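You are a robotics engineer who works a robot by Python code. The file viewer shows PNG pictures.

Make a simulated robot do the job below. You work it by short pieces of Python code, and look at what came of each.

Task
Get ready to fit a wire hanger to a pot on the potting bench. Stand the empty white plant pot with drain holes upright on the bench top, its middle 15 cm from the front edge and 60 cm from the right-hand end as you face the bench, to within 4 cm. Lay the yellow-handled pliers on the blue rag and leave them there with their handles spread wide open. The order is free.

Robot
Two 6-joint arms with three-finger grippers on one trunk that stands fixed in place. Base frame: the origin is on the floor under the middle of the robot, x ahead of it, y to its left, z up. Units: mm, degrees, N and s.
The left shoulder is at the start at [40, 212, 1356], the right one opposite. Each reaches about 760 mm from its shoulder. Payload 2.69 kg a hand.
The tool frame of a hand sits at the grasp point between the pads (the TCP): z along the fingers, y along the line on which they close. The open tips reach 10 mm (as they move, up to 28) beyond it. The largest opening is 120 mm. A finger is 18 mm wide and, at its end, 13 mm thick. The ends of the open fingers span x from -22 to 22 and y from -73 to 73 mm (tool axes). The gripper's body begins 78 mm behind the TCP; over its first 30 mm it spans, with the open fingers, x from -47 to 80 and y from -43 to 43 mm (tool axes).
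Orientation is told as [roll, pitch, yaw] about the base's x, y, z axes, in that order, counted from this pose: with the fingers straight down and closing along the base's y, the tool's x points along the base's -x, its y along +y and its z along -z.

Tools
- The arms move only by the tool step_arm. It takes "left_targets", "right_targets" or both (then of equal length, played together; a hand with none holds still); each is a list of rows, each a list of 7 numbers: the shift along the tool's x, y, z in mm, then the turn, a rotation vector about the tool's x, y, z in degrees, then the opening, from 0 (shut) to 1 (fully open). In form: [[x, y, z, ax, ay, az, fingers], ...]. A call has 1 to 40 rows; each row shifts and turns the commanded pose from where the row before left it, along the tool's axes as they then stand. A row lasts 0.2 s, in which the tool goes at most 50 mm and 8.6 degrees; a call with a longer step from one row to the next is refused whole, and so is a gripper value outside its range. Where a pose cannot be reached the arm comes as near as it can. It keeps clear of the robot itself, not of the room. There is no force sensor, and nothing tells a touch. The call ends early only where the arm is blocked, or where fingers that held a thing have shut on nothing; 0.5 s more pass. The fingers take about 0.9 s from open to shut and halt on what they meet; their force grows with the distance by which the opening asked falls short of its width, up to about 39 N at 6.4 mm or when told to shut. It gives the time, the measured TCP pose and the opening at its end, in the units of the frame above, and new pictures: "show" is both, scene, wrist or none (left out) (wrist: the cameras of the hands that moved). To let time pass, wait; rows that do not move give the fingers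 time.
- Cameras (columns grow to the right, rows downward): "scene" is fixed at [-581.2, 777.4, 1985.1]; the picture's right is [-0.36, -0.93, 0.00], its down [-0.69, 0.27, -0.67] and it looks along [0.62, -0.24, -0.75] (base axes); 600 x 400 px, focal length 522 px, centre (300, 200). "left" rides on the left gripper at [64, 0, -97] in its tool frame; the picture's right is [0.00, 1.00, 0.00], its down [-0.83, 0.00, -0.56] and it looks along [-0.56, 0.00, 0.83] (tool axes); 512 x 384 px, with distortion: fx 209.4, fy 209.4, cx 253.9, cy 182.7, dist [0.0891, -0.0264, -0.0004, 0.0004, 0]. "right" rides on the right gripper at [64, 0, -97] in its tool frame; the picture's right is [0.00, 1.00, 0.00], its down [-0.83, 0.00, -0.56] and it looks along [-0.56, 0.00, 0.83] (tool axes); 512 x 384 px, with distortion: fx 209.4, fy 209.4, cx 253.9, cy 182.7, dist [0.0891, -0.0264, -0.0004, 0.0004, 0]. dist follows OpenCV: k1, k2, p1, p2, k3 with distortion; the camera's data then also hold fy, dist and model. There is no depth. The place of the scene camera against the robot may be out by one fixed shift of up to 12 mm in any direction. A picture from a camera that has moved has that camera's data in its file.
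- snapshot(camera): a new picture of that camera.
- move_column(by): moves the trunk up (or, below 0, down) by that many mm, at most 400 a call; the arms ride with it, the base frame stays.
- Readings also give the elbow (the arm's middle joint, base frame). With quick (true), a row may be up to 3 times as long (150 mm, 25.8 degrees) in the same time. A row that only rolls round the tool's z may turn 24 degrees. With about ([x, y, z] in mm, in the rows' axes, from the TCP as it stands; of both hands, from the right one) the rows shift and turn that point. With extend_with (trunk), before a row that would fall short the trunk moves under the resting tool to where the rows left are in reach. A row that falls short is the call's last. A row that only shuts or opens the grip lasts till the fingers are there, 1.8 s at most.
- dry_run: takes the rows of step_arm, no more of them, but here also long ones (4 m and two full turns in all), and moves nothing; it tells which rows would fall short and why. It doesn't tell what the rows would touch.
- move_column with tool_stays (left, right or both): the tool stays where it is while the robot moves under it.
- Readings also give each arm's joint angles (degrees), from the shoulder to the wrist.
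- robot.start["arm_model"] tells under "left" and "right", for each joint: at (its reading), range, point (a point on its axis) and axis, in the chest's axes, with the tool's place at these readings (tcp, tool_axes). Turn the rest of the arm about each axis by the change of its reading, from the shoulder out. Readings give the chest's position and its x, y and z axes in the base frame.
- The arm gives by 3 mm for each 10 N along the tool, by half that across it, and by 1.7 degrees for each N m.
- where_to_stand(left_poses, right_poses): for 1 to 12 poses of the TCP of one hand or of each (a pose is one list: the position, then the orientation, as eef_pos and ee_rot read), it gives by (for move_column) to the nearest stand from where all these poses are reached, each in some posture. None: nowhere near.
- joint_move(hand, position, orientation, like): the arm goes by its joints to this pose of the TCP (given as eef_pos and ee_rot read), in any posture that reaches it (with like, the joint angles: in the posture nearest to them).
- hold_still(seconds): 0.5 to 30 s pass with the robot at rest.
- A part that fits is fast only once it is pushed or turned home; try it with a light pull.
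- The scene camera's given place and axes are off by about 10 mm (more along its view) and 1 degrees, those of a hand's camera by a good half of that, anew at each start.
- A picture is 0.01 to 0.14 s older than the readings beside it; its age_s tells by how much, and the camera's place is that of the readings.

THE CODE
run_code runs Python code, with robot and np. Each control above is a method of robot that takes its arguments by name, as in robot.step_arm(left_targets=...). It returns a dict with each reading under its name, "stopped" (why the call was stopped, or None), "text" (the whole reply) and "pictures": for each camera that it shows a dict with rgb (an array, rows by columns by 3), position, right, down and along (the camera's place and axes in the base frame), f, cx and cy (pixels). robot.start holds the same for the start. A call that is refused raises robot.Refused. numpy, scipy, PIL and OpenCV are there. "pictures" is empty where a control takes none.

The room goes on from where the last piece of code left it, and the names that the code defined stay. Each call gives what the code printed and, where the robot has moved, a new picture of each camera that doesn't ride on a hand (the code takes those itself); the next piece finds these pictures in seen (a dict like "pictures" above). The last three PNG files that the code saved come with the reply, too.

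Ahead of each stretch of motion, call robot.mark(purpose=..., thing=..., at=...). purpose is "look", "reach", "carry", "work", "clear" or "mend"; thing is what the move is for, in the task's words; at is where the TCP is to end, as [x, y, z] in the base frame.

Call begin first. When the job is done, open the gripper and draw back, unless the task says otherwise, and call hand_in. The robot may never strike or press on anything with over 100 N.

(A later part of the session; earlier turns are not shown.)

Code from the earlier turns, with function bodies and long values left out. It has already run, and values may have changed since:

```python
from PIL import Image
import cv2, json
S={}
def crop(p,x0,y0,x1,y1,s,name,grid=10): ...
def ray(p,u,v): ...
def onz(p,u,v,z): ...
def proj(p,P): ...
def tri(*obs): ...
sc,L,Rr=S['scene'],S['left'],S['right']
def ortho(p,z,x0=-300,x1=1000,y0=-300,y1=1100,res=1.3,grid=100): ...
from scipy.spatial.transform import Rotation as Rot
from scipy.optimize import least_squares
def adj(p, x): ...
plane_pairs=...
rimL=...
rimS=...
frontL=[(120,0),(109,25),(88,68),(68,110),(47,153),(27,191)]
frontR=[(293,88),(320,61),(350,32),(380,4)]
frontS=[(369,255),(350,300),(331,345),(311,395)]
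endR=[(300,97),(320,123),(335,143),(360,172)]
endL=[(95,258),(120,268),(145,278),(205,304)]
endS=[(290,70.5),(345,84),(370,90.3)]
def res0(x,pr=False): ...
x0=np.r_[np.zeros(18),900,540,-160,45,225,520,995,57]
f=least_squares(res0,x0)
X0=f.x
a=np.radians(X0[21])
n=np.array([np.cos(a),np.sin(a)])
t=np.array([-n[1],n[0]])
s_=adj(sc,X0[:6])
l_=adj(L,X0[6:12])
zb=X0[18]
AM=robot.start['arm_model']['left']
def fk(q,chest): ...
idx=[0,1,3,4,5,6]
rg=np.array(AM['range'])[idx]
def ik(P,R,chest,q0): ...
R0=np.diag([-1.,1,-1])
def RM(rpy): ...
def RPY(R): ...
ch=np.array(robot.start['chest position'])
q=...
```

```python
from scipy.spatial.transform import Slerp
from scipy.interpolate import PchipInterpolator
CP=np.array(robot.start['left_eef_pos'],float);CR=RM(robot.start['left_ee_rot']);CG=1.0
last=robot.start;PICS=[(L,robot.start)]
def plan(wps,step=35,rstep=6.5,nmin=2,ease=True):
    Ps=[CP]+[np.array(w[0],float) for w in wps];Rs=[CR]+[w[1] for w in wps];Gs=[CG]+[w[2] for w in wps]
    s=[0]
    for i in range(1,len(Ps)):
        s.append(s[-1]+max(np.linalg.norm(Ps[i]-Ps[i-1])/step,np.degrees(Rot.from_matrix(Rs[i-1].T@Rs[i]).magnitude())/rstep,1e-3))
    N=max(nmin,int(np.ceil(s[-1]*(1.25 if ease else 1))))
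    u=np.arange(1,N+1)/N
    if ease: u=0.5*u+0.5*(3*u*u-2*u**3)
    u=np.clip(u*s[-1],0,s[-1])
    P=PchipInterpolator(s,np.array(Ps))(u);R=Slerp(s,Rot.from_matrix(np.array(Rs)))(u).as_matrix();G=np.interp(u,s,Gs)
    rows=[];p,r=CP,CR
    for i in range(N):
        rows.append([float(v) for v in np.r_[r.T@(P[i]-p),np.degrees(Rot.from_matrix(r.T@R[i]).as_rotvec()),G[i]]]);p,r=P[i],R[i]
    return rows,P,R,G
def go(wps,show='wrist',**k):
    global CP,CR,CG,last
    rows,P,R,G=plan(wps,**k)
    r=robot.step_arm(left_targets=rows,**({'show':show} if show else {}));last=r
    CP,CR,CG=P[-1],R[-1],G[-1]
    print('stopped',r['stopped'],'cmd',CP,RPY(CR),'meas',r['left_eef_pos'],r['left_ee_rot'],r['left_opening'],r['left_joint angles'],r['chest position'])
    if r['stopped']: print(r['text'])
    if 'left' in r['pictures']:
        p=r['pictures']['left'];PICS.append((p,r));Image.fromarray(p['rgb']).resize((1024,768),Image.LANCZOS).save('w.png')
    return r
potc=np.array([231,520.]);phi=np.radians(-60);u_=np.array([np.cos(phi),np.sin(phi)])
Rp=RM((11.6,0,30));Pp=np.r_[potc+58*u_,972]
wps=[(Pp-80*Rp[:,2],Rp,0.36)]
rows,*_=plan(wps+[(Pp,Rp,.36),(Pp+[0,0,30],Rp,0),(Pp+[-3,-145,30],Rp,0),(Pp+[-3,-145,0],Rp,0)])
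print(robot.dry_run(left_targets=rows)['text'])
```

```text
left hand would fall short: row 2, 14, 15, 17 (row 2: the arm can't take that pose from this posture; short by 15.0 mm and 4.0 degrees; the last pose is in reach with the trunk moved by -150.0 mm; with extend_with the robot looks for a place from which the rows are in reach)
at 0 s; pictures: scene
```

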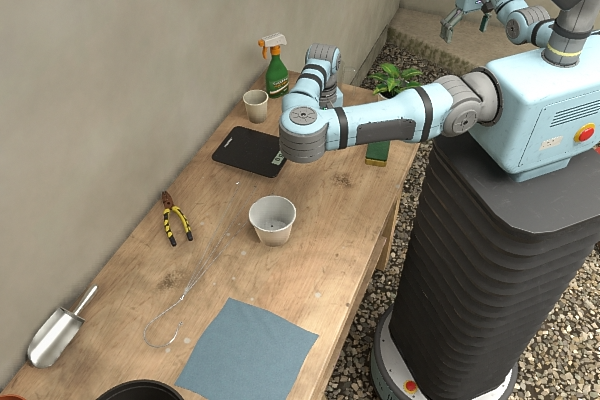

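```python
def sim(wps,chest=None,q=None,pr=True,**k):
    rows,P,R,G=plan(wps,**k)
    chest=np.array(last['chest position']) if chest is None else chest
    q=last['left_joint angles'] if q is None else q
    for i in range(len(P)):
        q,e,pts=ik(P[i],R[i],chest,q)
        if pr: print(i+1,P[i],q,round(e,1),'elb',pts[3],'wr',pts[5])
    return rows
for ph,sg in [(-60,1),(-30,1),(0,1),(0,-1),(25,-1)]:
    phi=np.radians(ph);u_=np.array([np.cos(phi),np.sin(phi)])
    Rp=RM((11.6*sg,0,ph+90*sg));Pp=np.r_[potc+58*u_,972]
    print('phi',ph,sg)
    rows=sim([(Pp-75*Rp[:,2],Rp,0.36),(Pp,Rp,.36),(Pp+[0,0,30],Rp,0),(Pp+[-3,-145,30],Rp,0),(Pp+[-3,-145,0],Rp,0),(Pp+[-3,-145,0]-60*Rp[:,2],Rp,0.3)],ease=False,step=45,rstep=8.4)
    print(robot.dry_run(left_targets=rows)['text'])
```

```text
ort by 27.0 mm and 0.0 degrees; the last pose is in reach with the trunk moved by -50.0 mm; with extend_with the robot looks for a place from which the rows are in reach)
phi 0 1
1 [ 280.2  401.  1139.7] [ -2.5  94.6   0.  122.7  92.3 -86.5  40.7] 0.0 elb [  68.1  503.3 1378. ] wr [ 283.5  398.  1360.1]
2 [ 286.6  422.1 1137.4] [ -6.3  98.3   0.  117.4  94.  -82.9  43.6] 0.0 elb [  71.5  501.2 1394.6] wr [ 293.6  416.7 1357.7]
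3 [ 291.7  441.4 1133.6] [-10.8 101.9   0.  112.3  96.3 -78.9  46.8] 0.0 elb [  77.9  497.9 1410.1] wr [ 302.8  434.1 1353.6]
4 [ 295.7  458.8 1128.2] [-15.5 105.2   0.  107.5  98.9 -75.1  50.3] 0.0 elb [  86.6  493.9 1422.6] wr [ 311.   450.2 1347.9]
5 [ 298.8  474.1 1121.4] [-20.5 108.2   0.  102.8 101.9 -71.6  53.9] 0.0 elb [  97.3  489.6 1431.8] wr [ 318.4  464.9 1340.7]
6 [ 300.9  487.4 1113. ] [-25.6 110.8   0.   98.4 105.3 -68.3  57.7] 0.0 elb [ 109.3  485.  1437.9] wr [ 325.1  478.1 1331.9]
7 [ 302.4  498.6 1103.1] [-30.8 113.3   0.   94.2 109.1 -65.2  61.7] 0.0 elb [ 122.5  480.3 1441.1] wr [ 330.9  489.9 1321.4]
8 [ 303.4  507.5 1091.6] [-36.3 115.6   0.   90.2 113.3 -62.2  65.7] 0.0 elb [ 136.5  475.5 1441.4] wr [ 336.1  499.9 1309.5]
9 [ 303.8  514.1 1078.7] [-41.8 117.8   0.   86.4 118.  -59.4  69.7] 0.0 elb [ 151.   470.5 1439. ] wr [ 340.6  508.3 1296. ]
10 [ 304.   518.3 1064.3] [-47.5 119.9   0.   82.9 123.1 -56.7  73.8] 0.0 elb [ 165.8  465.2 1434. ] wr [ 344.5  514.8 1280.9]
11 [ 304.1  520.  1048.4] [-53.4 122.    0.   79.6 128.7 -54.2  77.8] 0.0 elb [ 180.7  459.5 1426.4] wr [ 347.9  519.4 1264.3]
12 [ 297.   520.  1007.2] [-63.3 124.2   0.   77.1 135.2 -46.6  75.3] 0.0 elb [ 199.2  453.4 1405.2] wr [ 341.4  519.9 1223.1]
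13 [289.  520.  973.8] [-66.  122.5   0.   80.4 131.8 -39.5  77.9] 11.5 elb [ 194.5  458.4 1394.6] wr [ 321.4  515.3 1198.4]
14 [ 288.9  514.  1002. ] [-62.4 123.    0.   80.2 131.6 -45.1  78.4] 0.0 elb [ 193.7  456.9 1405.2] wr [ 333.3  513.9 1217.9]
15 [ 287.8  464.2 1002. ] [-59.5 125.8   0.   92.1 123.8 -40.9  92.6] 0.0 elb [ 201.2  448.8 1418.9] wr [ 332.3  464.2 1217.9]
16 [ 286.6  402.4 1002. ] [-59.6 133.6   0.  103.6 119.4 -33.8 107.8] 0.0 elb [ 227.7  423.4 1434. ] wr [ 331.   402.3 1217.9]
17 [ 286.   375.  1001.1] [-60.6 138.5   0.  107.6 119.  -29.8 113.7] 0.0 elb [ 244.4  405.1 1439.5] wr [ 330.4  374.9 1217. ]
18 [287.1 375.  975.4] [-66.  140.4   0.  105.  120.8 -25.2 112.6] 3.1 elb [ 257.1  397.8 1422.5] wr [ 329.2  375.5 1194.1]
19 [ 298.1  375.  1030.8] [-54.9 138.5   0.  107.7 122.9 -35.1 110.5] 0.0 elb [ 234.8  405.4 1459.5] wr [ 342.5  374.9 1246.7]
left hand would fall short: row 13 (row 13: joint 1 at its end (1 is at the shoulder); short by 17.0 mm and 0.0 degrees; another posture of the arm reaches the last pose; with extend_with the robot looks for a place from which the rows are in reach)
phi 0 -1
1 [ 280.2  401.  1139.7] [  1.   90.    0.  121.5  91.7 -91.5  23.5] 1.2 elb [  67.   504.2 1356.2] wr [ 285.2  403.1 1360.1]
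2 [ 286.6  422.1 1137.4] [  0.4  90.    0.  115.4  92.2 -91.6   9.3] 0.8 elb [  67.   504.2 1356. ] wr [ 294.8  427.  1357.6]
3 [ 291.7  441.4 1133.6] [  5.4  83.6   0.  109.6  88.5 -99.3  -4. ] 0.0 elb [  70.   502.4 1325.6] wr [ 302.7  448.5 1353.6]
4 [ 295.7  458.8 1128.2] [  10.    77.9    0.   104.1   84.  -105.9  -17.2] 0.0 elb [  77.2  497.8 1300.3] wr [ 310.9  467.2 1348. ]
5 [ 298.8  474.1 1121.4] [  13.3   73.8    0.    98.9   79.4 -110.3  -30.2] 0.0 elb [  85.1  492.6 1282.6] wr [ 318.3  483.3 1340.7]
6 [ 300.9  487.4 1113. ] [  16.    70.4    0.    94.3   74.7 -113.4  -42.9] 0.0 elb [  93.   487.3 1268.9] wr [ 324.9  496.6 1331.9]
7 [ 302.4  498.6 1103.1] [  17.6   67.8    0.    90.2   70.4 -115.   -55.1] 0.5 elb [  99.3  482.5 1258.6] wr [ 330.1  507.3 1321.4]
8 [ 303.4  507.5 1091.6] [  18.1   66.     0.    87.2   66.9 -115.   -66.4] 2.0 elb [ 102.6  479.  1251.1] wr [ 333.1  515.1 1309.4]
9 [ 303.8  514.1 1078.7] [  18.5   63.9    0.    84.4   63.1 -115.   -77.3] 2.8 elb [ 106.6  474.4 1242.3] wr [ 336.6  520.  1295.9]
10 [ 304.   518.3 1064.3] [  19.    61.4    0.    82.    58.9 -115.   -87.9] 2.7 elb [ 111.3  468.6 1232.3] wr [ 340.7  521.9 1280.8]
11 [ 304.1  520.  1048.4] [  19.6   58.6    0.    79.8   54.3 -115.   -98.2] 1.6 elb [ 116.6  461.4 1221.2] wr [ 345.7  520.8 1264.3]
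12 [ 297.   520.  1007.2] [  15.8   55.8    0.    77.1   51.3 -109.7 -101.3] 0.0 elb [ 110.9  453.6 1204.8] wr [ 341.2  520.1 1223.1]
13 [289.  520.  973.8] [  12.5   53.8    0.    74.7   49.6 -104.6 -102.7] 0.0 elb [ 103.9  447.8 1192.9] wr [ 333.2  520.1 1189.7]
14 [ 288.9  514.  1002. ] [  12.1   57.1    0.    80.2   54.  -108.1  -98.6] 0.0 elb [  99.8  457.1 1205.7] wr [ 333.1  514.  1217.9]
15 [ 287.8  464.2 1002. ] [   9.    54.3    0.    92.2   54.9 -111.9  -88.1] 0.0 elb [  93.6  449.1 1191. ] wr [ 332.1  464.3 1217.9]
16 [ 286.6  402.4 1002. ] [   6.1   49.7    0.   105.    55.1 -115.   -77. ] 7.9 elb [  87.1  434.6 1170.1] wr [ 321.3  408.  1217.9]
17 [ 286.   375.  1001.1] [   4.5   47.7    0.   109.9   55.3 -115.   -72.8] 15.1 elb [  82.4  428.1 1161.4] wr [ 312.8  387.2 1216.8]
18 [287.1 375.  975.4] [   4.9   42.5    0.   105.6   47.9 -115.   -77.7] 10.8 elb [  85.3  409.  1142.6] wr [ 319.6  383.6 1190.4]
19 [ 298.1  375.  1030.8] [   7.    52.1    0.   111.7   61.7 -115.   -69.6] 23.3 elb [  88.7  442.3 1180.3] wr [ 314.5  393.  1246.6]
left hand would fall short: row 2, 13 (row 2: the arm can't take that pose from this posture; short by 23.0 mm and 8.0 degrees; another posture of the arm reaches the last pose; with extend_with the robot looks for a place from which the rows are in reach)
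phi 25 -1
1 [ 280.5  417.5 1138.8] [  0.7  90.    0.  117.4  92.  -92.1  19.5] 5.8 elb [  67.   504.2 1356.1] wr [ 291.9  419.  1359.1]
2 [ 286.6  451.8 1133.9] [ -0.4  90.    0.  107.5  92.8 -92.1   1.7] 6.3 elb [  67.   504.2 1355.6] wr [ 303.2  458.7 1353.8]
3 [ 291.   481.1 1125.9] [ -2.2  90.    0.   99.3  93.4 -91.  -14.6] 2.8 elb [  67.   504.2 1354.7] wr [ 307.1  493.2 1345.4]
4 [ 294.   505.4 1115.2] [   6.6   80.4    0.    91.7   84.7 -101.2  -29.5] 0.0 elb [  72.5  500.1 1310.3] wr [ 310.9  520.5 1334.4]
5 [ 295.8  524.6 1101.8] [  13.7   73.1    0.    84.    75.9 -108.1  -44.6] 0.0 elb [  86.5  491.6 1279.6] wr [ 318.1  541.8 1320.4]
6 [ 296.8  538.6 1086.1] [  18.3   68.2    0.    77.3   68.3 -111.3  -58.9] 0.0 elb [  99.9  483.2 1260.9] wr [ 324.6  557.2 1304. ]
7 [ 297.2  547.3 1068.3] [  21.3   64.2    0.    71.6   61.6 -112.4  -71.9] 0.0 elb [ 111.6  475.1 1247.1] wr [ 330.7  566.5 1285.3]
8 [ 297.2  550.8 1048.6] [  23.1   60.8    0.    67.3   56.  -112.3  -83.5] 0.0 elb [ 121.   467.  1235.1] wr [ 336.4  569.7 1264.7]
9 [ 290.6  547.8 1005.2] [  18.6   58.2    0.    65.2   54.7 -106.2  -85.8] 0.0 elb [ 115.   460.2 1218.1] wr [ 330.7  566.6 1221.1]
10 [283.6 544.5 974.3] [  15.5   56.2    0.    63.8   53.9 -101.7  -86.5] 0.0 elb [ 109.6  454.8 1206.1] wr [ 323.6  563.3 1190.2]
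11 [ 283.4  538.1 1002. ] [  13.8   59.7    0.    70.2   58.8 -104.8  -81.8] 0.0 elb [ 101.5  464.3 1218.9] wr [ 323.5  556.9 1217.9]
12 [ 282.4  488.  1002. ] [   7.4   59.6    0.    84.7   63.3 -105.6  -68.8] 0.0 elb [  85.9  464.1 1212.4] wr [ 322.5  506.8 1217.9]
13 [ 281.1  426.5 1002. ] [   5.2   55.1    0.    98.5   62.6 -109.8  -56.2] 0.0 elb [  82.3  451.7 1191.5] wr [ 321.2  445.2 1217.9]
14 [ 280.6  399.5 1001. ] [   5.5   51.4    0.   103.3   60.5 -113.   -52. ] 0.0 elb [  84.6  440.2 1176.4] wr [ 320.6  418.3 1216.9]
15 [281.6 400.  975.4] [   4.7   48.     0.    99.9   55.6 -111.   -55.7] 0.0 elb [  83.2  428.9 1162.4] wr [ 321.7  418.8 1191.3]
16 [ 291.5  404.6 1030.8] [   9.1   54.5    0.   103.7   64.9 -115.   -50.5] 3.9 elb [  93.6  449.7 1192. ] wr [ 326.6  425.6 1246.7]
left hand would fall short: row 1, 2, 3, 4, 5, 6, 7, 10 (row 1: the arm can't take that pose from this posture; short by 31.0 mm and 6.0 degrees; another posture of the arm reaches the last pose; with extend_with the robot looks for a place from which the rows are in reach)
at 0 s; pictures: scene
```

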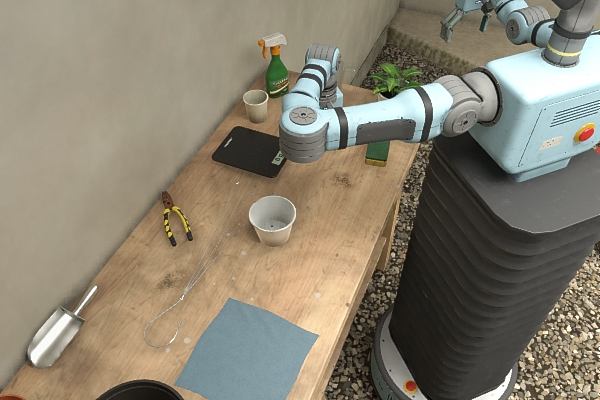

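```python
def seed(P,R,chest,up=False):
    W=np.array(P)-220.4*R[:,2]-chest-np.array([39.8,211.8,0]);D=np.linalg.norm(W)
    c=np.clip((D*D-294.4**2-240.5**2)/(2*294.4*240.5),-1,1);q4=np.degrees(np.arccos(c))+12
    a=27.6+240.5*np.sin(np.radians(q4-6.6));b=293.1+240.5*np.cos(np.radians(q4-6.6))
    q2=np.degrees(np.arcsin(np.clip(W[1]/b,-1,1)))
    if up:q2=180-q2
    q1=np.degrees(np.arctan2(W[2],W[0])-np.arctan2(-b*np.cos(np.radians(q2)),a))
    Rf=Rot.from_euler('YXY',[-q1,q2,-q4],degrees=True).as_matrix()
    # wrist: q5 about -z, q6 about -y, q7 about -z (forearm frame)
    d=Rf.T@R[:,2];q6=-np.degrees(np.arccos(np.clip(-d[2],-1,1)));q5=np.degrees(np.arctan2(-d[1],-d[0]))
    return np.array([q1,q2,0,q4,q5,q6,0]),D,W[1]/b
def IK(P,R,chest,up=False):
    s,D,m=seed(P,R,chest,up);_,r,_=fk(s,chest);v=Rot.from_matrix(r.T@R).as_rotvec();s[6]=-np.degrees(v[2])
    q,e,pts=ik(np.array(P,float),R,chest,s);return q,round(float(e),1),round(float(D)),pts[3],pts[5]
print(seed(CP,CR,ch))
for ph in (35,45,55):
    phi=np.radians(ph);u_=np.array([np.cos(phi),np.sin(phi)])
    Rp=RM((-11.6,0,ph-90));Pp=np.r_[potc+58*u_,972];print(ph)
    for P in [Pp-70*Rp[:,2],Pp,Pp+[0,0,30],Pp+[-3,-145,30],Pp+[-3,-145,0],Pp+[-3,-145,0]-55*Rp[:,2]]:
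        print(P,*IK(P,Rp,ch))
```

```text
(array([  4.3,  85.8,   0. , 128.1,  89.4, -96. ,   0. ]), np.float64(286.85555598593515), np.float64(0.997276535673692))
35
[ 290.   561.3 1040.6] [  22.1   62.     0.    63.2   58.1 -109.4  -78.1] 0.0 483 [ 116.8  469.9 1238.6] [ 326.2  586.8 1256.5]
[278.5 553.3 972. ] [ 15.4  57.4   0.   60.1  56.4 -99.8 -79.7] 0.0 489 [ 107.9  458.2 1210.9] [ 314.7  578.7 1187.9]
[ 278.5  553.3 1002. ] [  14.4   61.2    0.    64.9   60.8 -102.9  -76.5] 0.0 480 [ 101.4  468.  1225.9] [ 314.7  578.7 1217.9]
[ 275.5  408.3 1002. ] [   2.2   56.3    0.   102.7   66.1 -107.2  -42.3] 0.0 378 [  73.3  455.1 1194.4] [ 311.7  433.7 1217.9]
[275.5 408.3 972. ] [   1.5   51.9    0.    99.    60.4 -105.5  -46.3] 0.0 390 [  71.7  441.7 1175.5] [ 311.7  433.7 1187.9]
[ 284.6  414.6 1025.9] [   6.3   57.8    0.   102.    68.3 -110.6  -42.1] 0.0 380 [  84.1  459.1 1203.4] [ 320.8  440.  1241.8]
45
[ 282.   571.  1040.6] [  20.2   64.4    0.    60.8   62.1 -106.9  -70.5] 0.0 488 [ 109.2  475.4 1246.3] [ 313.2  602.3 1256.5]
[272. 561. 972.] [ 14.   59.2   0.   57.9  60.2 -97.7 -72.1] 0.0 493 [ 102.6  463.  1217. ] [ 303.2  592.4 1187.9]
[ 272.  561. 1002.] [  12.5   63.3    0.    62.8   64.9 -100.4  -68.7] 0.0 484 [  95.1  472.9 1233.1] [ 303.2  592.4 1217.9]
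[ 269.  416. 1002.] [ -2.6  61.9   0.  102.7  71.8 -99.8 -32.7] 0.0 378 [  60.8  469.8 1216.7] [ 300.3  447.3 1217.9]
[269. 416. 972.] [ -2.5  56.5   0.   99.   65.8 -99.5 -36.5] 0.0 390 [  60.   455.6 1192.9] [ 300.3  447.3 1187.9]
[ 276.8  423.8 1025.9] [   0.8   64.3    0.   101.9   74.7 -102.3  -32.7] 0.0 380 [  68.8  475.2 1228.9] [ 308.1  455.2 1241.8]
55
[ 272.3  579.  1040.6] [  16.4   67.4    0.    59.6   68.  -103.6  -62.1] 0.0 490 [  97.7  481.8 1255.6] [ 297.7  615.3 1256.5]
[264.3 567.5 972. ] [ 11.3  61.4   0.   56.8  65.  -95.1 -63.9] 0.0 495 [  94.   468.6 1223.8] [ 289.6  603.8 1187.9]
[ 264.3  567.5 1002. ] [  9.1  65.9   0.   61.9  70.2 -97.2 -60.3] 0.0 486 [  85.6  478.7 1241.9] [ 289.6  603.8 1217.9]
[ 261.3  422.5 1002. ] [ -9.5  69.    0.  103.3  78.1 -90.  -23. ] 0.0 376 [  49.3  484.7 1247.4] [ 286.6  458.8 1217.9]
[261.3 422.5 972. ] [ -7.9  61.9   0.   99.5  71.4 -91.9 -26.7] 0.0 388 [  47.9  469.6 1215. ] [ 286.6  458.8 1187.9]
[ 267.6  431.6 1025.9] [ -7.9  73.1   0.  102.6  82.5 -90.4 -23.3] 0.0 378 [  55.   491.6 1267.7] [ 292.9  467.9 1241.8]
at 0 s; pictures: none, as the robot has not moved
```

```python
ph=48;phi=np.radians(ph);u_=np.array([np.cos(phi),np.sin(phi)])
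Rp=RM((-11.6,0,ph-90));Pp=np.r_[potc+58*u_,972];Ppre=Pp-85*Rp[:,2]
qg=IK(Ppre,Rp,ch)[0];print(qg)
for s in np.linspace(0,1,6):
    p,r,_=fk(np.array(AM['at'])*(1-s)+qg*s,ch);print(p,RPY(r))
def snap(name='w.png'):
    r=robot.snapshot(camera='left');p=r['pictures']['left'];PICS.append((p,r))
    Image.fromarray(p['rgb']).resize((1024,768),Image.LANCZOS).save(name);return p
def jm(P,R,q):
    global CP,CR,last
    r=robot.joint_move(hand='left',position=[float(v) for v in P],orientation=[float(v) for v in RPY(R)],like=[float(v) for v in q]);last=r
    CP,CR=np.array(P,float),R;print(r['text']);return r
robot.mark(purpose='reach',thing='empty white plant pot with drain holes',at=Pp.tolist())
jm(Ppre,Rp,qg);print(CP,RPY(CR));p1=snap()
```

```text
[  21.6   65.8    0.    60.2   63.1 -108.3  -68.2]
[ 271.5  377.6 1140.4] [ 0. -0.  0.]
[ 309.2  434.4 1141.6] [ 1.9 -3.2 -7.6]
[ 325.   490.1 1134.8] [  3.1  -3.1 -15.1]
[ 322.2  536.2 1117.1] [  1.6  -1.1 -22.9]
[ 305.8  566.2 1089.3] [ -3.5   0.8 -31.8]
[ 281.2  575.8 1055.3] [-11.6   0.  -42. ]
t: 2.1
left_eef_pos: [281.6, 575.2, 1055.6]
left_ee_rot: [-11.7, -0.4, -42.3]
left_opening: 119.9
left_joint angles: [20.6, 66.2, 0.0, 60.8, 64.4, -107.8, -68.0]
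left_elbow: [107.7, 480.5, 1253.7]
right_eef_pos: [553.7, -210.8, 1136.5]
right_ee_rot: [0.0, 0.1, -0.1]
right_opening: 120.0
right_joint angles: [69.8, 0.0, 0.0, 45.2, 0.0, -115.0, 0.1]
right_elbow: [324.3, -212.7, 1284.3]
trunk travel left (down, up): [-482.0, 15.0]
chest position: [-0.0, 0.7, 1356.9]
chest axes: [[1.0, 0.0, -0.0003], [0.0, 1.0, -0.0002], [0.0003, 0.0002, 1.0]]
[ 281.2  575.8 1055.3] [-11.6   0.  -42. ]
at 2 s; pictures: scene, w.png
```

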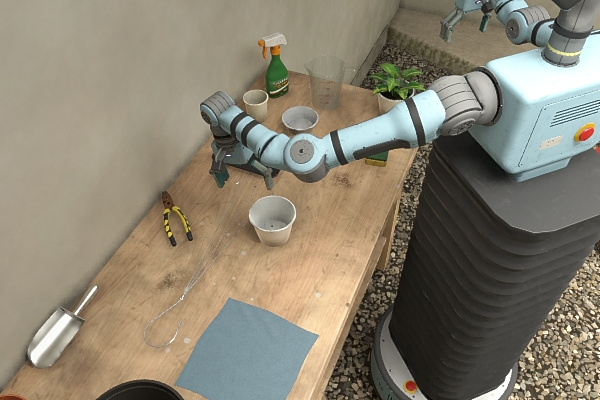

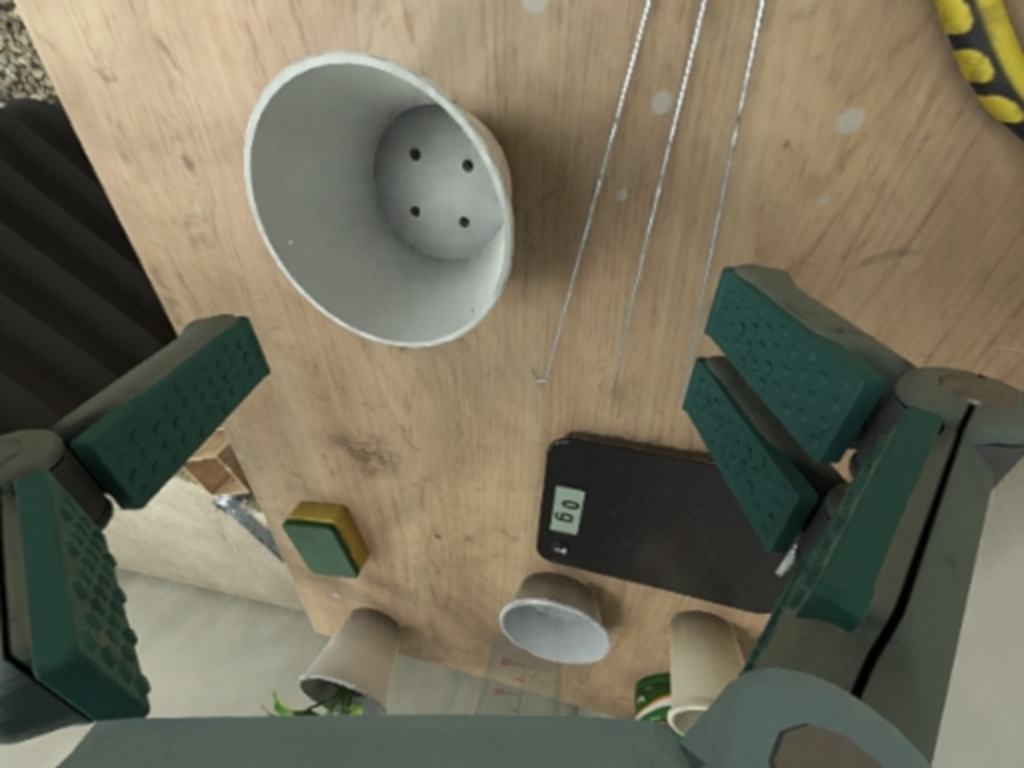

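```python
crop(p1,110,0,450,200,4,'a.png',10)
crop(seen['scene'],230,20,440,170,5,'b.png',10)
def blob(p,u,v,r=5,dark=True):
    g=p['rgb'].astype(float); g=g.mean(2) if dark else -(g[...,2]-0.5*g[...,0])
    for _ in range(2):
        u0,v0=int(round(u)),int(round(v));y0=max(0,v0-r);w=g[y0:v0+r+1,u0-r:u0+r+1]
        bg=np.median(np.r_[w[0],w[-1],w[:,0],w[:,-1]]);m=np.clip(bg-w-0.35*(bg-w.min()),0,None)
        yy,xx=np.mgrid[y0:v0+r+1,u0-r:u0+r+1];u,v=(m*xx).sum()/m.sum(),(m*yy).sum()/m.sum()
    return (round(float(u),2),round(float(v),2))
h0=[blob(L,*q) for q in [(371,30),(347,49.7),(380,52.2),(356.7,70.3)]]
h1=[blob(p1,*q) for q in [(207,77),(207,105),(233.5,82.5),(232,110.5)]]
for a,b in zip(h0,h1): print(a,b,tri((L,*a),(p1,*b)))
a=blob(L,448.3,128.5,8,False);b=blob(p1,424.5,60,11,False);print(a,b,tri((L,*a),(p1,*b)))
print(tri((L,309,149.5),(p1,271,190)))
```

```text
(370.98, 29.66) (207.09, 76.65) (array([202.3, 526.6, 891.1]), [0.8, 0.8])
(347.01, 49.76) (207.12, 105.2) (array([222.5, 502. , 891.1]), [0.9, 0.9])
(380.11, 52.33) (233.48, 82.12) (array([226.7, 546.6, 891. ]), [0.9, 0.9])
(356.75, 70.44) (231.67, 110.54) (array([246.9, 522. , 890.7]), [0.9, 0.9])
(448.27, 128.53) (424.49, 59.97) (array([338.4, 698.3, 879. ]), [0.6, 0.6])
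(array([373.8, 477.5, 877.1]), [0.1, 0.1])
at 2 s; pictures: a.png, b.png
```

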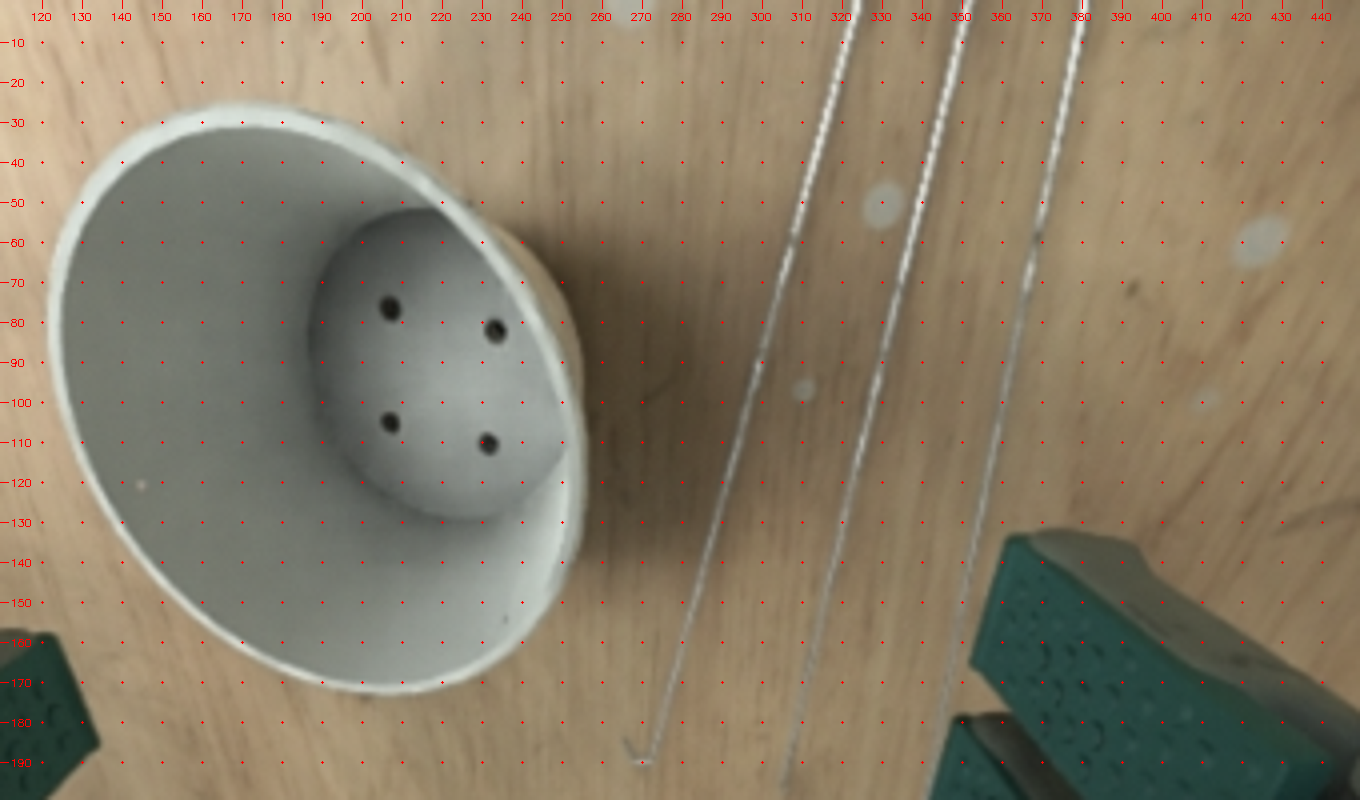

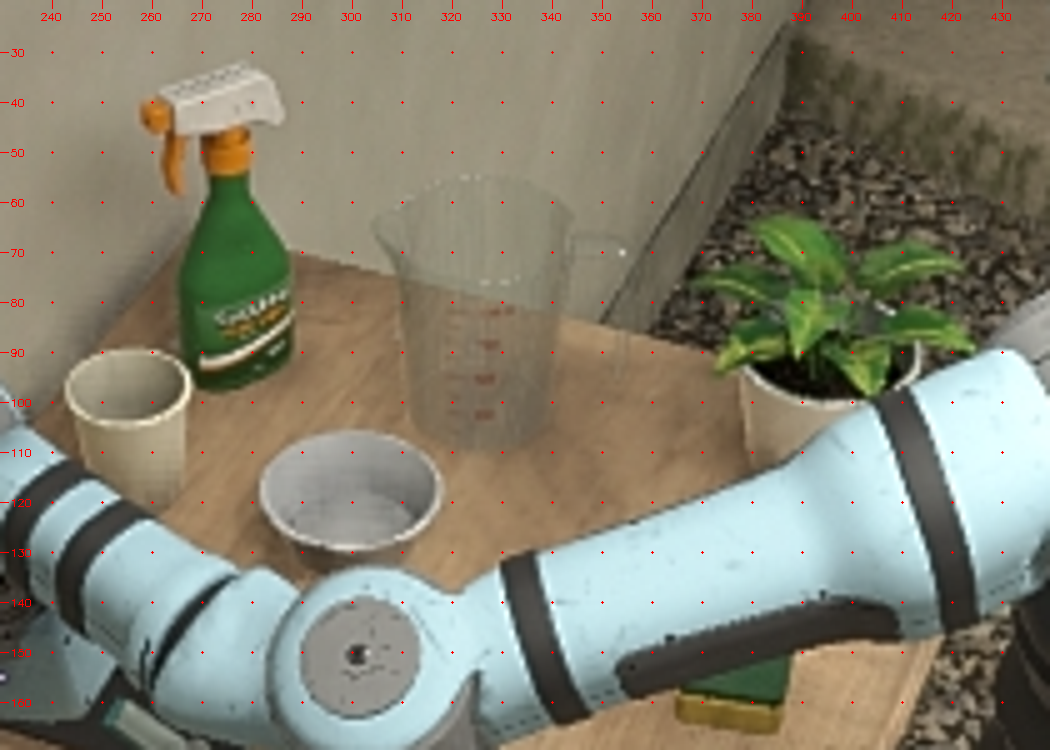

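```python
rim1=[(123,80),(125.5,62),(132,46.5),(143,35),(157,29.3),(172,28),(190,31.5),(207,39.5),(222,50),(235,64),(245,81),(251.5,100),(254,120),(252,140),(245,156),(233,166.5),(218,171),(200,171.3),(182,166.5),(165,157.5),(149,143),(136,125),(127,104)]
front1=[(8,0),(30,47),(60,107),(88,166),(125,243),(150,300)]
end1=[(160,317),(200,328),(240,340)]
# points: {cam:(u,v)}, height above bench (None = free)
PT=[({'s':(201.7,223),0:(448.27,128.53),1:(424.49,59.97)},0),({'s':(397,186),0:(87.5,80)},0),
({'s':(227.8,234),1:(330.3,50.7)},0),({'s':(238.8,223.6),1:(310.5,97)},0),({'s':(243,252.7),1:(267,0)},0),
({0:(435.7,123.5),1:(392.8,71.4)},0),({0:(426.3,144.3),1:(411,99.5)},0),({0:(309.5,150),1:(271,190)},1),
({'s':(190.3,238.5),0:(501,99)},8),({'s':(341,179),0:(192,132)},0)]+[({0:a,1:b},None) for a,b in zip(h0[:3],h1[:3])]+[({0:h0[3],1:h1[3],'s':(271.6,225.6)},None)]
def cams(x):
    C={'s':adj(sc,x[:6]),'r':adj(Rr,x[12:18])}
    for i,(p,_) in enumerate(PICS): C[i]=adj(p,x[6:12])
    return C
def res1(x,pr=False):
    C=cams(x);z=x[18];cx,cy,ang=x[19:22];px,py,pz,prad=x[22:26]
    n=np.array([np.cos(np.radians(ang)),np.sin(np.radians(ang))]);t=np.array([-n[1],n[0]])
    out=[x[:3]/12,x[3:6]/0.7,x[6:9]/4,x[9:12]/0.4,x[12:15]/4,x[15:18]/0.4]
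    for j,(o,h) in enumerate(PT):
        X=x[26+3*j:29+3*j]
        e=[(proj(C[k],X)-uv)/(0.5 if k=='s' else 0.7) for k,uv in o.items()]
        if h is not None: e.append([(X[2]-z-h)/0.5])
        out.append(np.concatenate(e))
    for k,pts in((0,frontL),('r',frontR),('s',frontS),(1,front1)):
        out.append([(onz(C[k],*q,z)[:2]-[cx,cy])@n/4 for q in pts])
    for k,pts,sg in((0,endL,6),('r',endR,3),('s',endS,4),(1,end1,12)):
        out.append([(onz(C[k],*q,z)[:2]-[cx,cy])@t/sg for q in pts])
    for k,pts,sg in((0,rimL,1),('s',rimS,2),(1,rim1,1)):
        out.append([(np.linalg.norm(onz(C[k],*q,pz)[:2]-[px,py])-prad)/sg for q in pts])
    if pr:
        for o in out: print(np.array(o))
    return np.concatenate(out)
def fit(pr=False):
    global X1,C
    C=cams(X0);xx=np.r_[X0[:26],np.concatenate([tri(*[(C[k],*uv) for k,uv in o.items()])[0] for o,h in PT])]
    f=least_squares(res1,xx,loss='soft_l1');X1=f.x;res1(X1,pr);C=cams(X1)
    print(X1[:6],X1[6:12],X1[12:18],X1[18:26]);print('sd',np.sqrt(np.diag(np.linalg.inv(f.jac.T@f.jac)))[18:26])
    a=np.radians(X1[21]);n=np.array([np.cos(a),np.sin(a)]);t=np.array([-n[1],n[0]])
    print('target',X1[19:21]+150*n+600*t)
fit(True)
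print(X1[-12:].reshape(4,3))
zb=X1[18];pc=X1[22:24]
print('inner r',[np.linalg.norm(onz(C[1],*q,X1[-1])[:2]-pc).round(1) for q in [(186.5,85),(215,52),(226,129),(195,110)]])
print('outer r',[np.linalg.norm(onz(C['s'],*q,zb)[:2]-pc).round(1) for q in [(273,246),(261,241),(286,240)]],[np.linalg.norm(onz(C[1],*q,zb)[:2]-pc).round(1) for q in [(243,62),(252,78)]],[np.linalg.norm(onz(C[0],*q,zb)[:2]-pc).round(1) for q in [(330,55),(337,32)]])
```

```text
[ 0.7  0.1 -0.9]
[-0.4  0.2  0.5]
[2.1 1.1 1.1]
[-0.1 -1.8 -1. ]
[-0.1 -0.1 -0. ]
[ 0.1  0.1 -0.3]
[-0.5  0.2  0.2  0.  -0.2  0.2 -0. ]
[-1.  -0.2 -0.4 -0.1 -0.1]
[0.1 0.3 0.1 0.1 0.1]
[-0.1  0.3  0.   0.1  0. ]
[ 1.5 -0.8  0.3 -0.3 -0.1]
[ 0.3  0.1 -0.1  0.1 -0.1]
[ 0.2  0.1 -0.1  0.  -0.1]
[ 0.1 -0.1 -0.   0.2 -0.1]
[-0.9 -0.1 -0.5 -0.5  0.2]
[1.2 3.4 0.4 1.2 0.1]
[-0.  0. -0. -0.]
[ 0.  -0.1  0.1  0.1]
[ 0.  -0.1  0.1  0.1]
[ 0.  -0.  -0.   0.1 -0.1  0.2]
[-0.4 -0.3 -0.5 -0.3  0.1  0.1]
[-0.2 -0.2  0.1  0.5]
[-0.1  0.1  0.2 -0.2]
[ 0.1  0.2  0.5 -0.1  0.2  0. ]
[-0.9 -0.4  0.2  1.1]
[ 0.7  0.2 -0.5 -0.4]
[0.4 0.  0.1]
[-0.1 -0.4 -0.9]
[ 1.2  0.6  0.8  0.  -0.7 -0.6 -0.4  0.2  0.4 -0.3 -0.9 -0.1  0.6  1.2
  0.9  0.2  0.  -0.3 -0.4 -0.6]
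[ 0.1  0.1 -0.   0.3 -0.3  0.1 -0.3 -0.1 -0.2 -0.1  0.   0.3  0.4  0.1
 -0.4 -0.1]
[ 0.3  0.3  0.7  0.7  0.2 -0.2 -0.6 -0.8 -0.4 -0.2 -0.3 -0.6 -0.5  0.6
  1.9  1.8  0.2 -0.6 -0.7 -0.2 -0.4 -0.3 -0.2]
[  8.1   1.3 -10.4  -0.3   0.1   0.4] [ 8.5  4.5  4.6 -0.1 -0.7 -0.4] [-0.2 -0.5 -0.1  0.   0.1 -0.1] [ 880.9  553.2 -154.5   45.2  232.5  525.1  973.2   58.8]
sd [6.3 4.3 3.7 0.4 3.  1.7 6.  0.5]
target [233.5 374.9]
[[210.1 527.3 894. ]
 [229.8 503.2 894.3]
 [234.  547.  893.5]
 [253.9 522.9 893.7]]
inner r [np.float64(41.7), np.float64(41.0), np.float64(41.0), np.float64(40.6)]
outer r [np.float64(37.5), np.float64(39.1), np.float64(37.9)] [np.float64(40.7), np.float64(39.3)] [np.float64(39.1), np.float64(41.4)]
at 2 s; pictures: none, as the robot has not moved
```

```python
crop(p1,100,140,160,200,12,'a.png',5);crop(p1,330,120,410,220,9,'b.png',5)
def toolcam(p,r):
    R=RM(r['left_ee_rot']);q=dict(p);q['position']=R.T@(p['position']-r['left_eef_pos'])
    for k in('right','down','along'):q[k]=R.T@p[k]
    return q
np.set_printoptions(precision=3,suppress=True)
for p,r in PICS:
    tc=toolcam(p,r if 'left_ee_rot' in r else last);print(tc['position'],tc['right'],tc['down'],tc['along'])
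np.set_printoptions(precision=1,suppress=True)
FT=np.array([(9,-60,10),(-9,-60,10),(22,60,10),(4,60,10),(-4,60,10),(-22,60,10)],float)
print(proj(tc,FT));print(proj(adj(tc,X1[6:12]),FT))
```

```text
[ 64.4  -0.9 -93.7] [-0.005  1.     0.001] [-0.831 -0.003 -0.556] [-0.556 -0.004  0.831]
[ 63.277  -0.989 -93.996] [-0.002  1.    -0.002] [-0.831 -0.003 -0.556] [-0.556 -0.     0.831]
[[145.6 159.7]
 [154.6 186.8]
 [374.  136.1]
 [363.2 167.1]
 [359.2 179.2]
 [351.2 203.3]]
[[128.  149.1]
 [139.  178.1]
 [365.5 124.9]
 [355.  158.4]
 [351.1 171.3]
 [343.4 196.9]]
at 2 s; pictures: a.png, b.png
```

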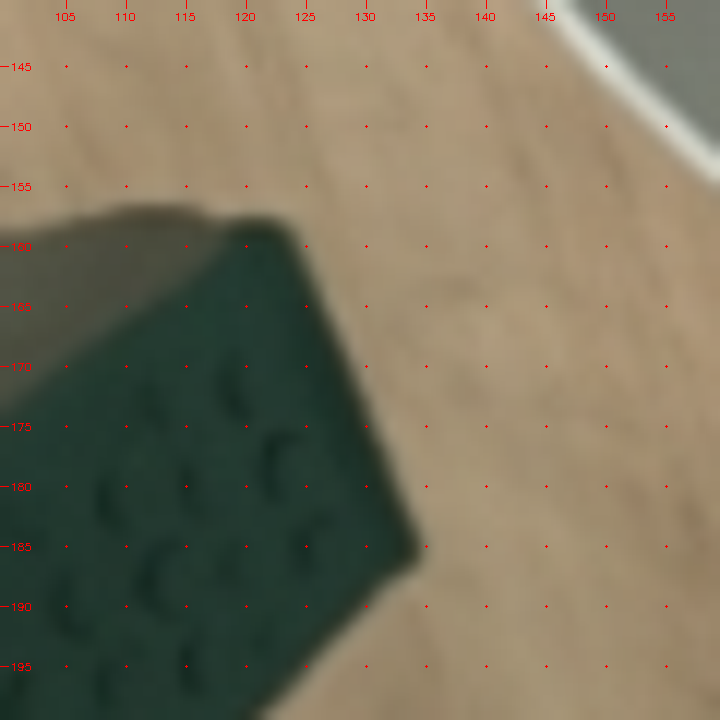

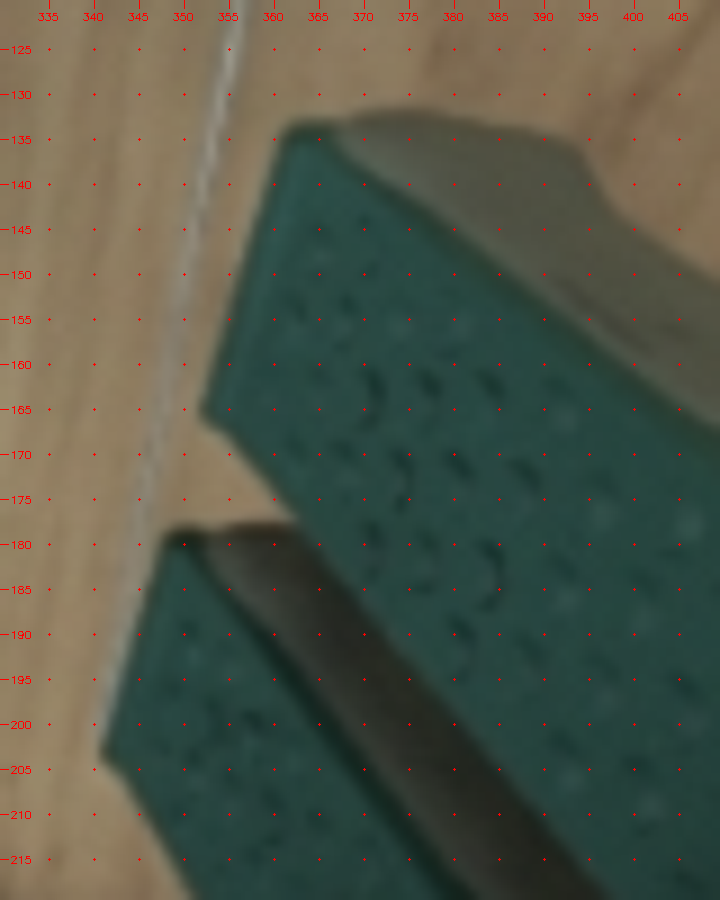

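```python
PT=[q for q in PT if q[0].get('s')!=(341,179)]
FTuv=np.array([(123.7,158),(134.7,186),(361,133.3),(351.7,165.7),(348,178.5),(340.7,203.5)])
tc=toolcam(*PICS[0]);tc['position']=np.array([63.9,-0.95,-93.85])
_res1=res1
def res1(x,pr=False):
    e=(proj(adj(tc,x[6:12]),FT)-FTuv).ravel()/1.0
    if pr: print('ft',e)
    return np.r_[_res1(x,False),e]
fit(True);print(X1[-12:].reshape(4,3))
```

```text
ft [-0.2  0.1  0.5  0.3  0.4 -0.6 -0.  -0.  -0.  -0.1  0.2  0.1]
[  4.    9.8 -11.2  -0.1   0.2   0.6] [11.6  0.7  5.5 -0.1 -1.  -0. ] [-2.1 -2.9 -0.7  0.2 -0.  -0.2] [ 877.3  549.3 -156.9   44.8  231.4  528.2  969.5   58.9]
sd [1.3 3.5 3.  0.2 0.6 0.5 0.6 0.2]
target [233.3 374.7]
[[209.  530.4 890.2]
 [228.6 506.1 890.5]
 [233.2 550.  889.7]
 [253.  525.7 890.1]]
at 2 s; pictures: none, as the robot has not moved
```

```python
potc=X1[22:24].copy();Pp=np.r_[potc+58.1*u_,966]
go([(Pp-40*Rp[:,2],Rp,0.45),(Pp,Rp,0.18)],step=22)
```

```text
stopped None cmd [270.3 571.4 966. ] [-11.6   0.  -42. ] meas [269.8, 572.1, 964.9] [-11.9, 0.1, -42.1] 21.8 [16.7, 58.3, 0.0, 52.4, 58.1, -96.9, -73.5] [-0.1, 0.8, 1356.9]
at 4 s; pictures: scene, w.png
```

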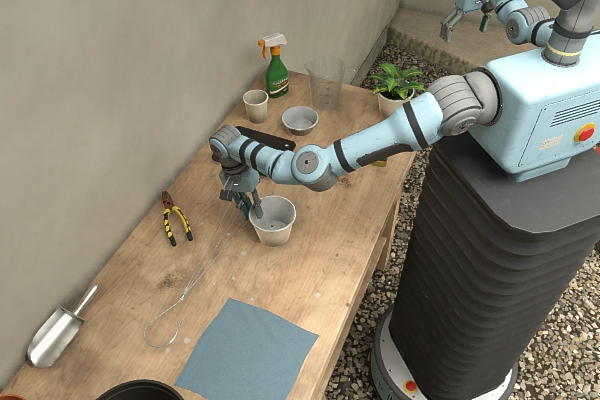

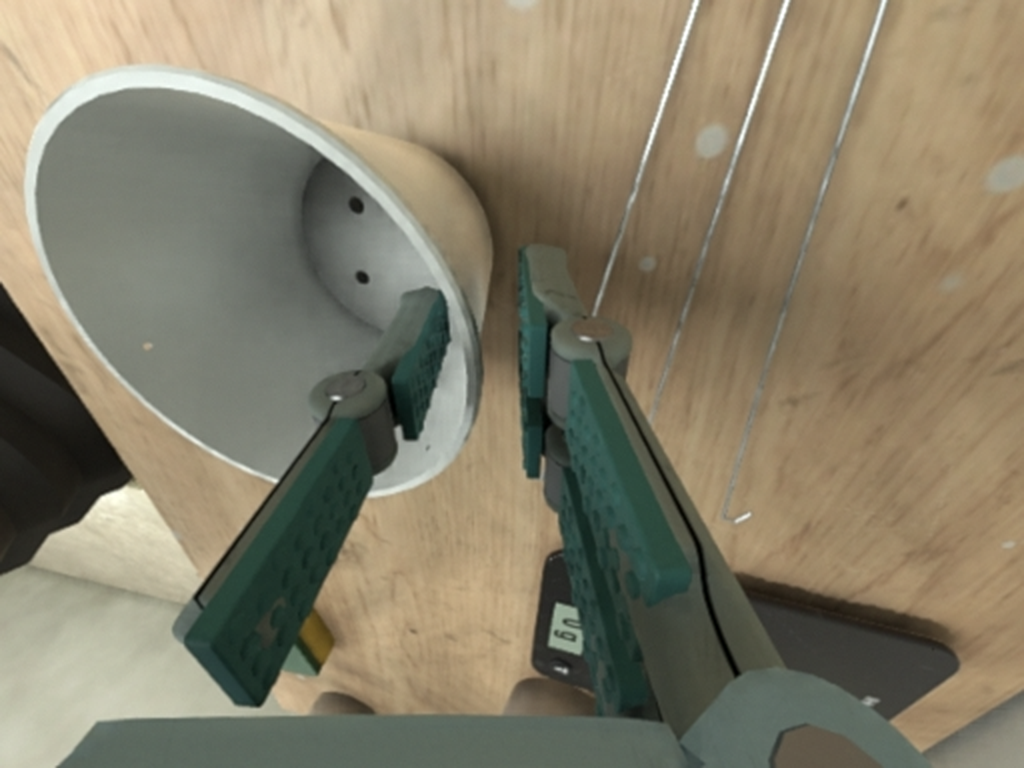

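```python
def grip(g,show='wrist'):
    global CG,last
    r=robot.step_arm(left_targets=[[0,0,0,0,0,0,float(g)]],**({'show':show} if show else {}));CG=g;last=r
    print('grip',r['stopped'],r['left_opening'],r['left_eef_pos'],r['left_ee_rot'])
    if 'left' in r['pictures']:
        p=r['pictures']['left'];PICS.append((p,r));Image.fromarray(p['rgb']).resize((1024,768),Image.LANCZOS).save('g.png')
    return r
grip(0)
tgt=np.array([233.,375]);D_=np.r_[tgt-potc,0]
wps=[(Pp+[0,-4,22],Rp,0),(Pp+D_*0.5+[0,0,32],Rp,0),(Pp+D_+[0,0,18],Rp,0)]
d=robot.dry_run(left_targets=plan(wps,step=22)[0]);print(d['text'])
if last['left_opening']>0.3 and 'short' not in d['text']:
    robot.mark(purpose='carry',thing='empty white plant pot with drain holes',at=(Pp+D_).tolist())
    go(wps,step=22)
```

```text
grip None 2.0 [270.1, 572.3, 964.6] [-11.9, 0.1, -42.1]
every row is in reach
stopped None cmd [271.9 418.2 984. ] [-11.6   0.  -42. ] meas [271.4, 418.9, 983.4] [-11.6, 0.0, -42.3] 2.0 [-2.4, 58.6, 0.0, 99.8, 68.4, -99.1, -32.9] [-0.1, 0.7, 1356.9]
at 7 s; pictures: scene, g.png, w.png
```

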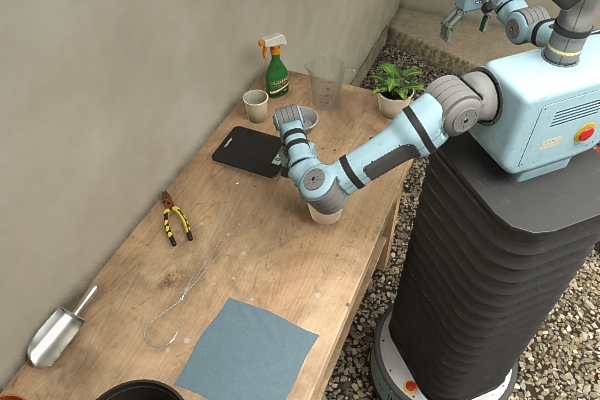

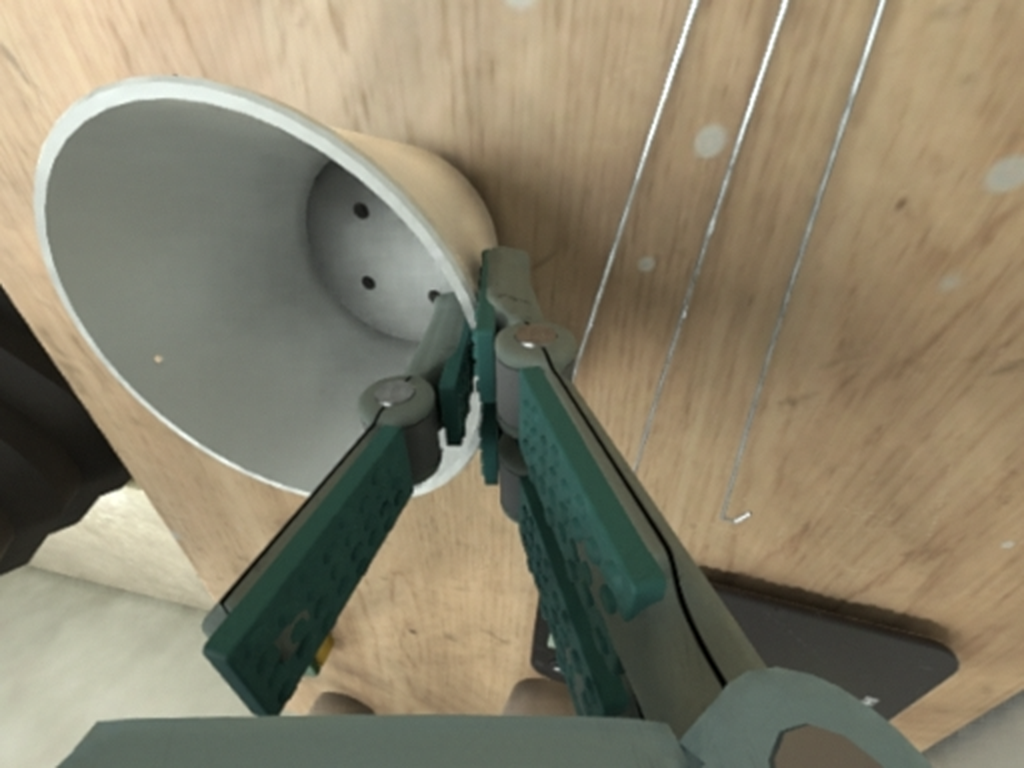

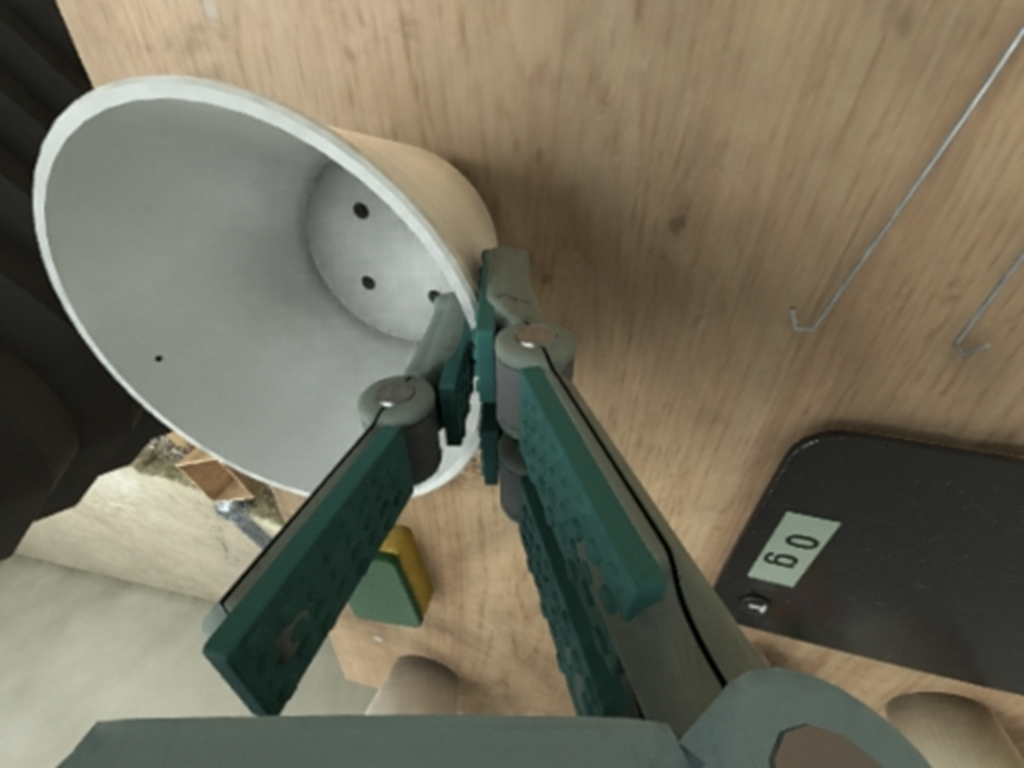

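```python
go([(Pp+D_+[0,0,-0.8],Rp,0)],step=9,show=None)
robot.mark(purpose='clear',thing='empty white plant pot with drain holes',at=(CP-70*Rp[:,2]).tolist())
grip(0.25)
p2=PICS[2][0]
PT[0][0][2]=(503.5,87);PT[2][0][2]=blob(p2,355.5,70,12,False);PT[3][0][2]=blob(p2,323.5,132,6,False);PT[5][0][2]=blob(p2,451,102,5);PT[6][0][2]=(475.5,141.5)
PT[-4][0][2]=blob(p2,178,102,6);PT[-3][0][2]=blob(p2,181,138,6)
fit(True)
zb=X1[18]
ims=[ortho(C[k],zb+8,270,530,690,850,0.4,20) for k in ('s',0,1)]
Image.fromarray(np.hstack(ims)).save('a.png')
```

```text
stopped None cmd [271.9 418.2 965.2] [-11.6   0.  -42. ] meas [271.8, 418.7, 965.8] [-11.7, -0.1, -42.2] 2.0 [-2.1, 55.4, 0.0, 97.1, 64.9, -98.7, -35.5] [-0.1, 0.7, 1356.9]
grip None 30.1 [271.6, 419.1, 964.6] [-11.6, -0.1, -42.2]
ft [-0.3  0.   0.5  0.2  0.5 -0.3 -0.1  0.1 -0.1 -0.1 -0.  -0. ]
[ 4.2 17.7 -3.9  0.3  0.1  0.7] [11.3 -0.2  5.4 -0.5 -0.9 -0.1] [-1.5 -1.1 -0.2  0.1 -0.  -0.1] [ 879.7  551.7 -156.3   44.7  232.4  528.2  970.1   58.8]
sd [1.  3.4 2.8 0.2 0.5 0.4 0.5 0.2]
target [236.4 375.8]
at 8 s; pictures: scene, g.png, a.png
```

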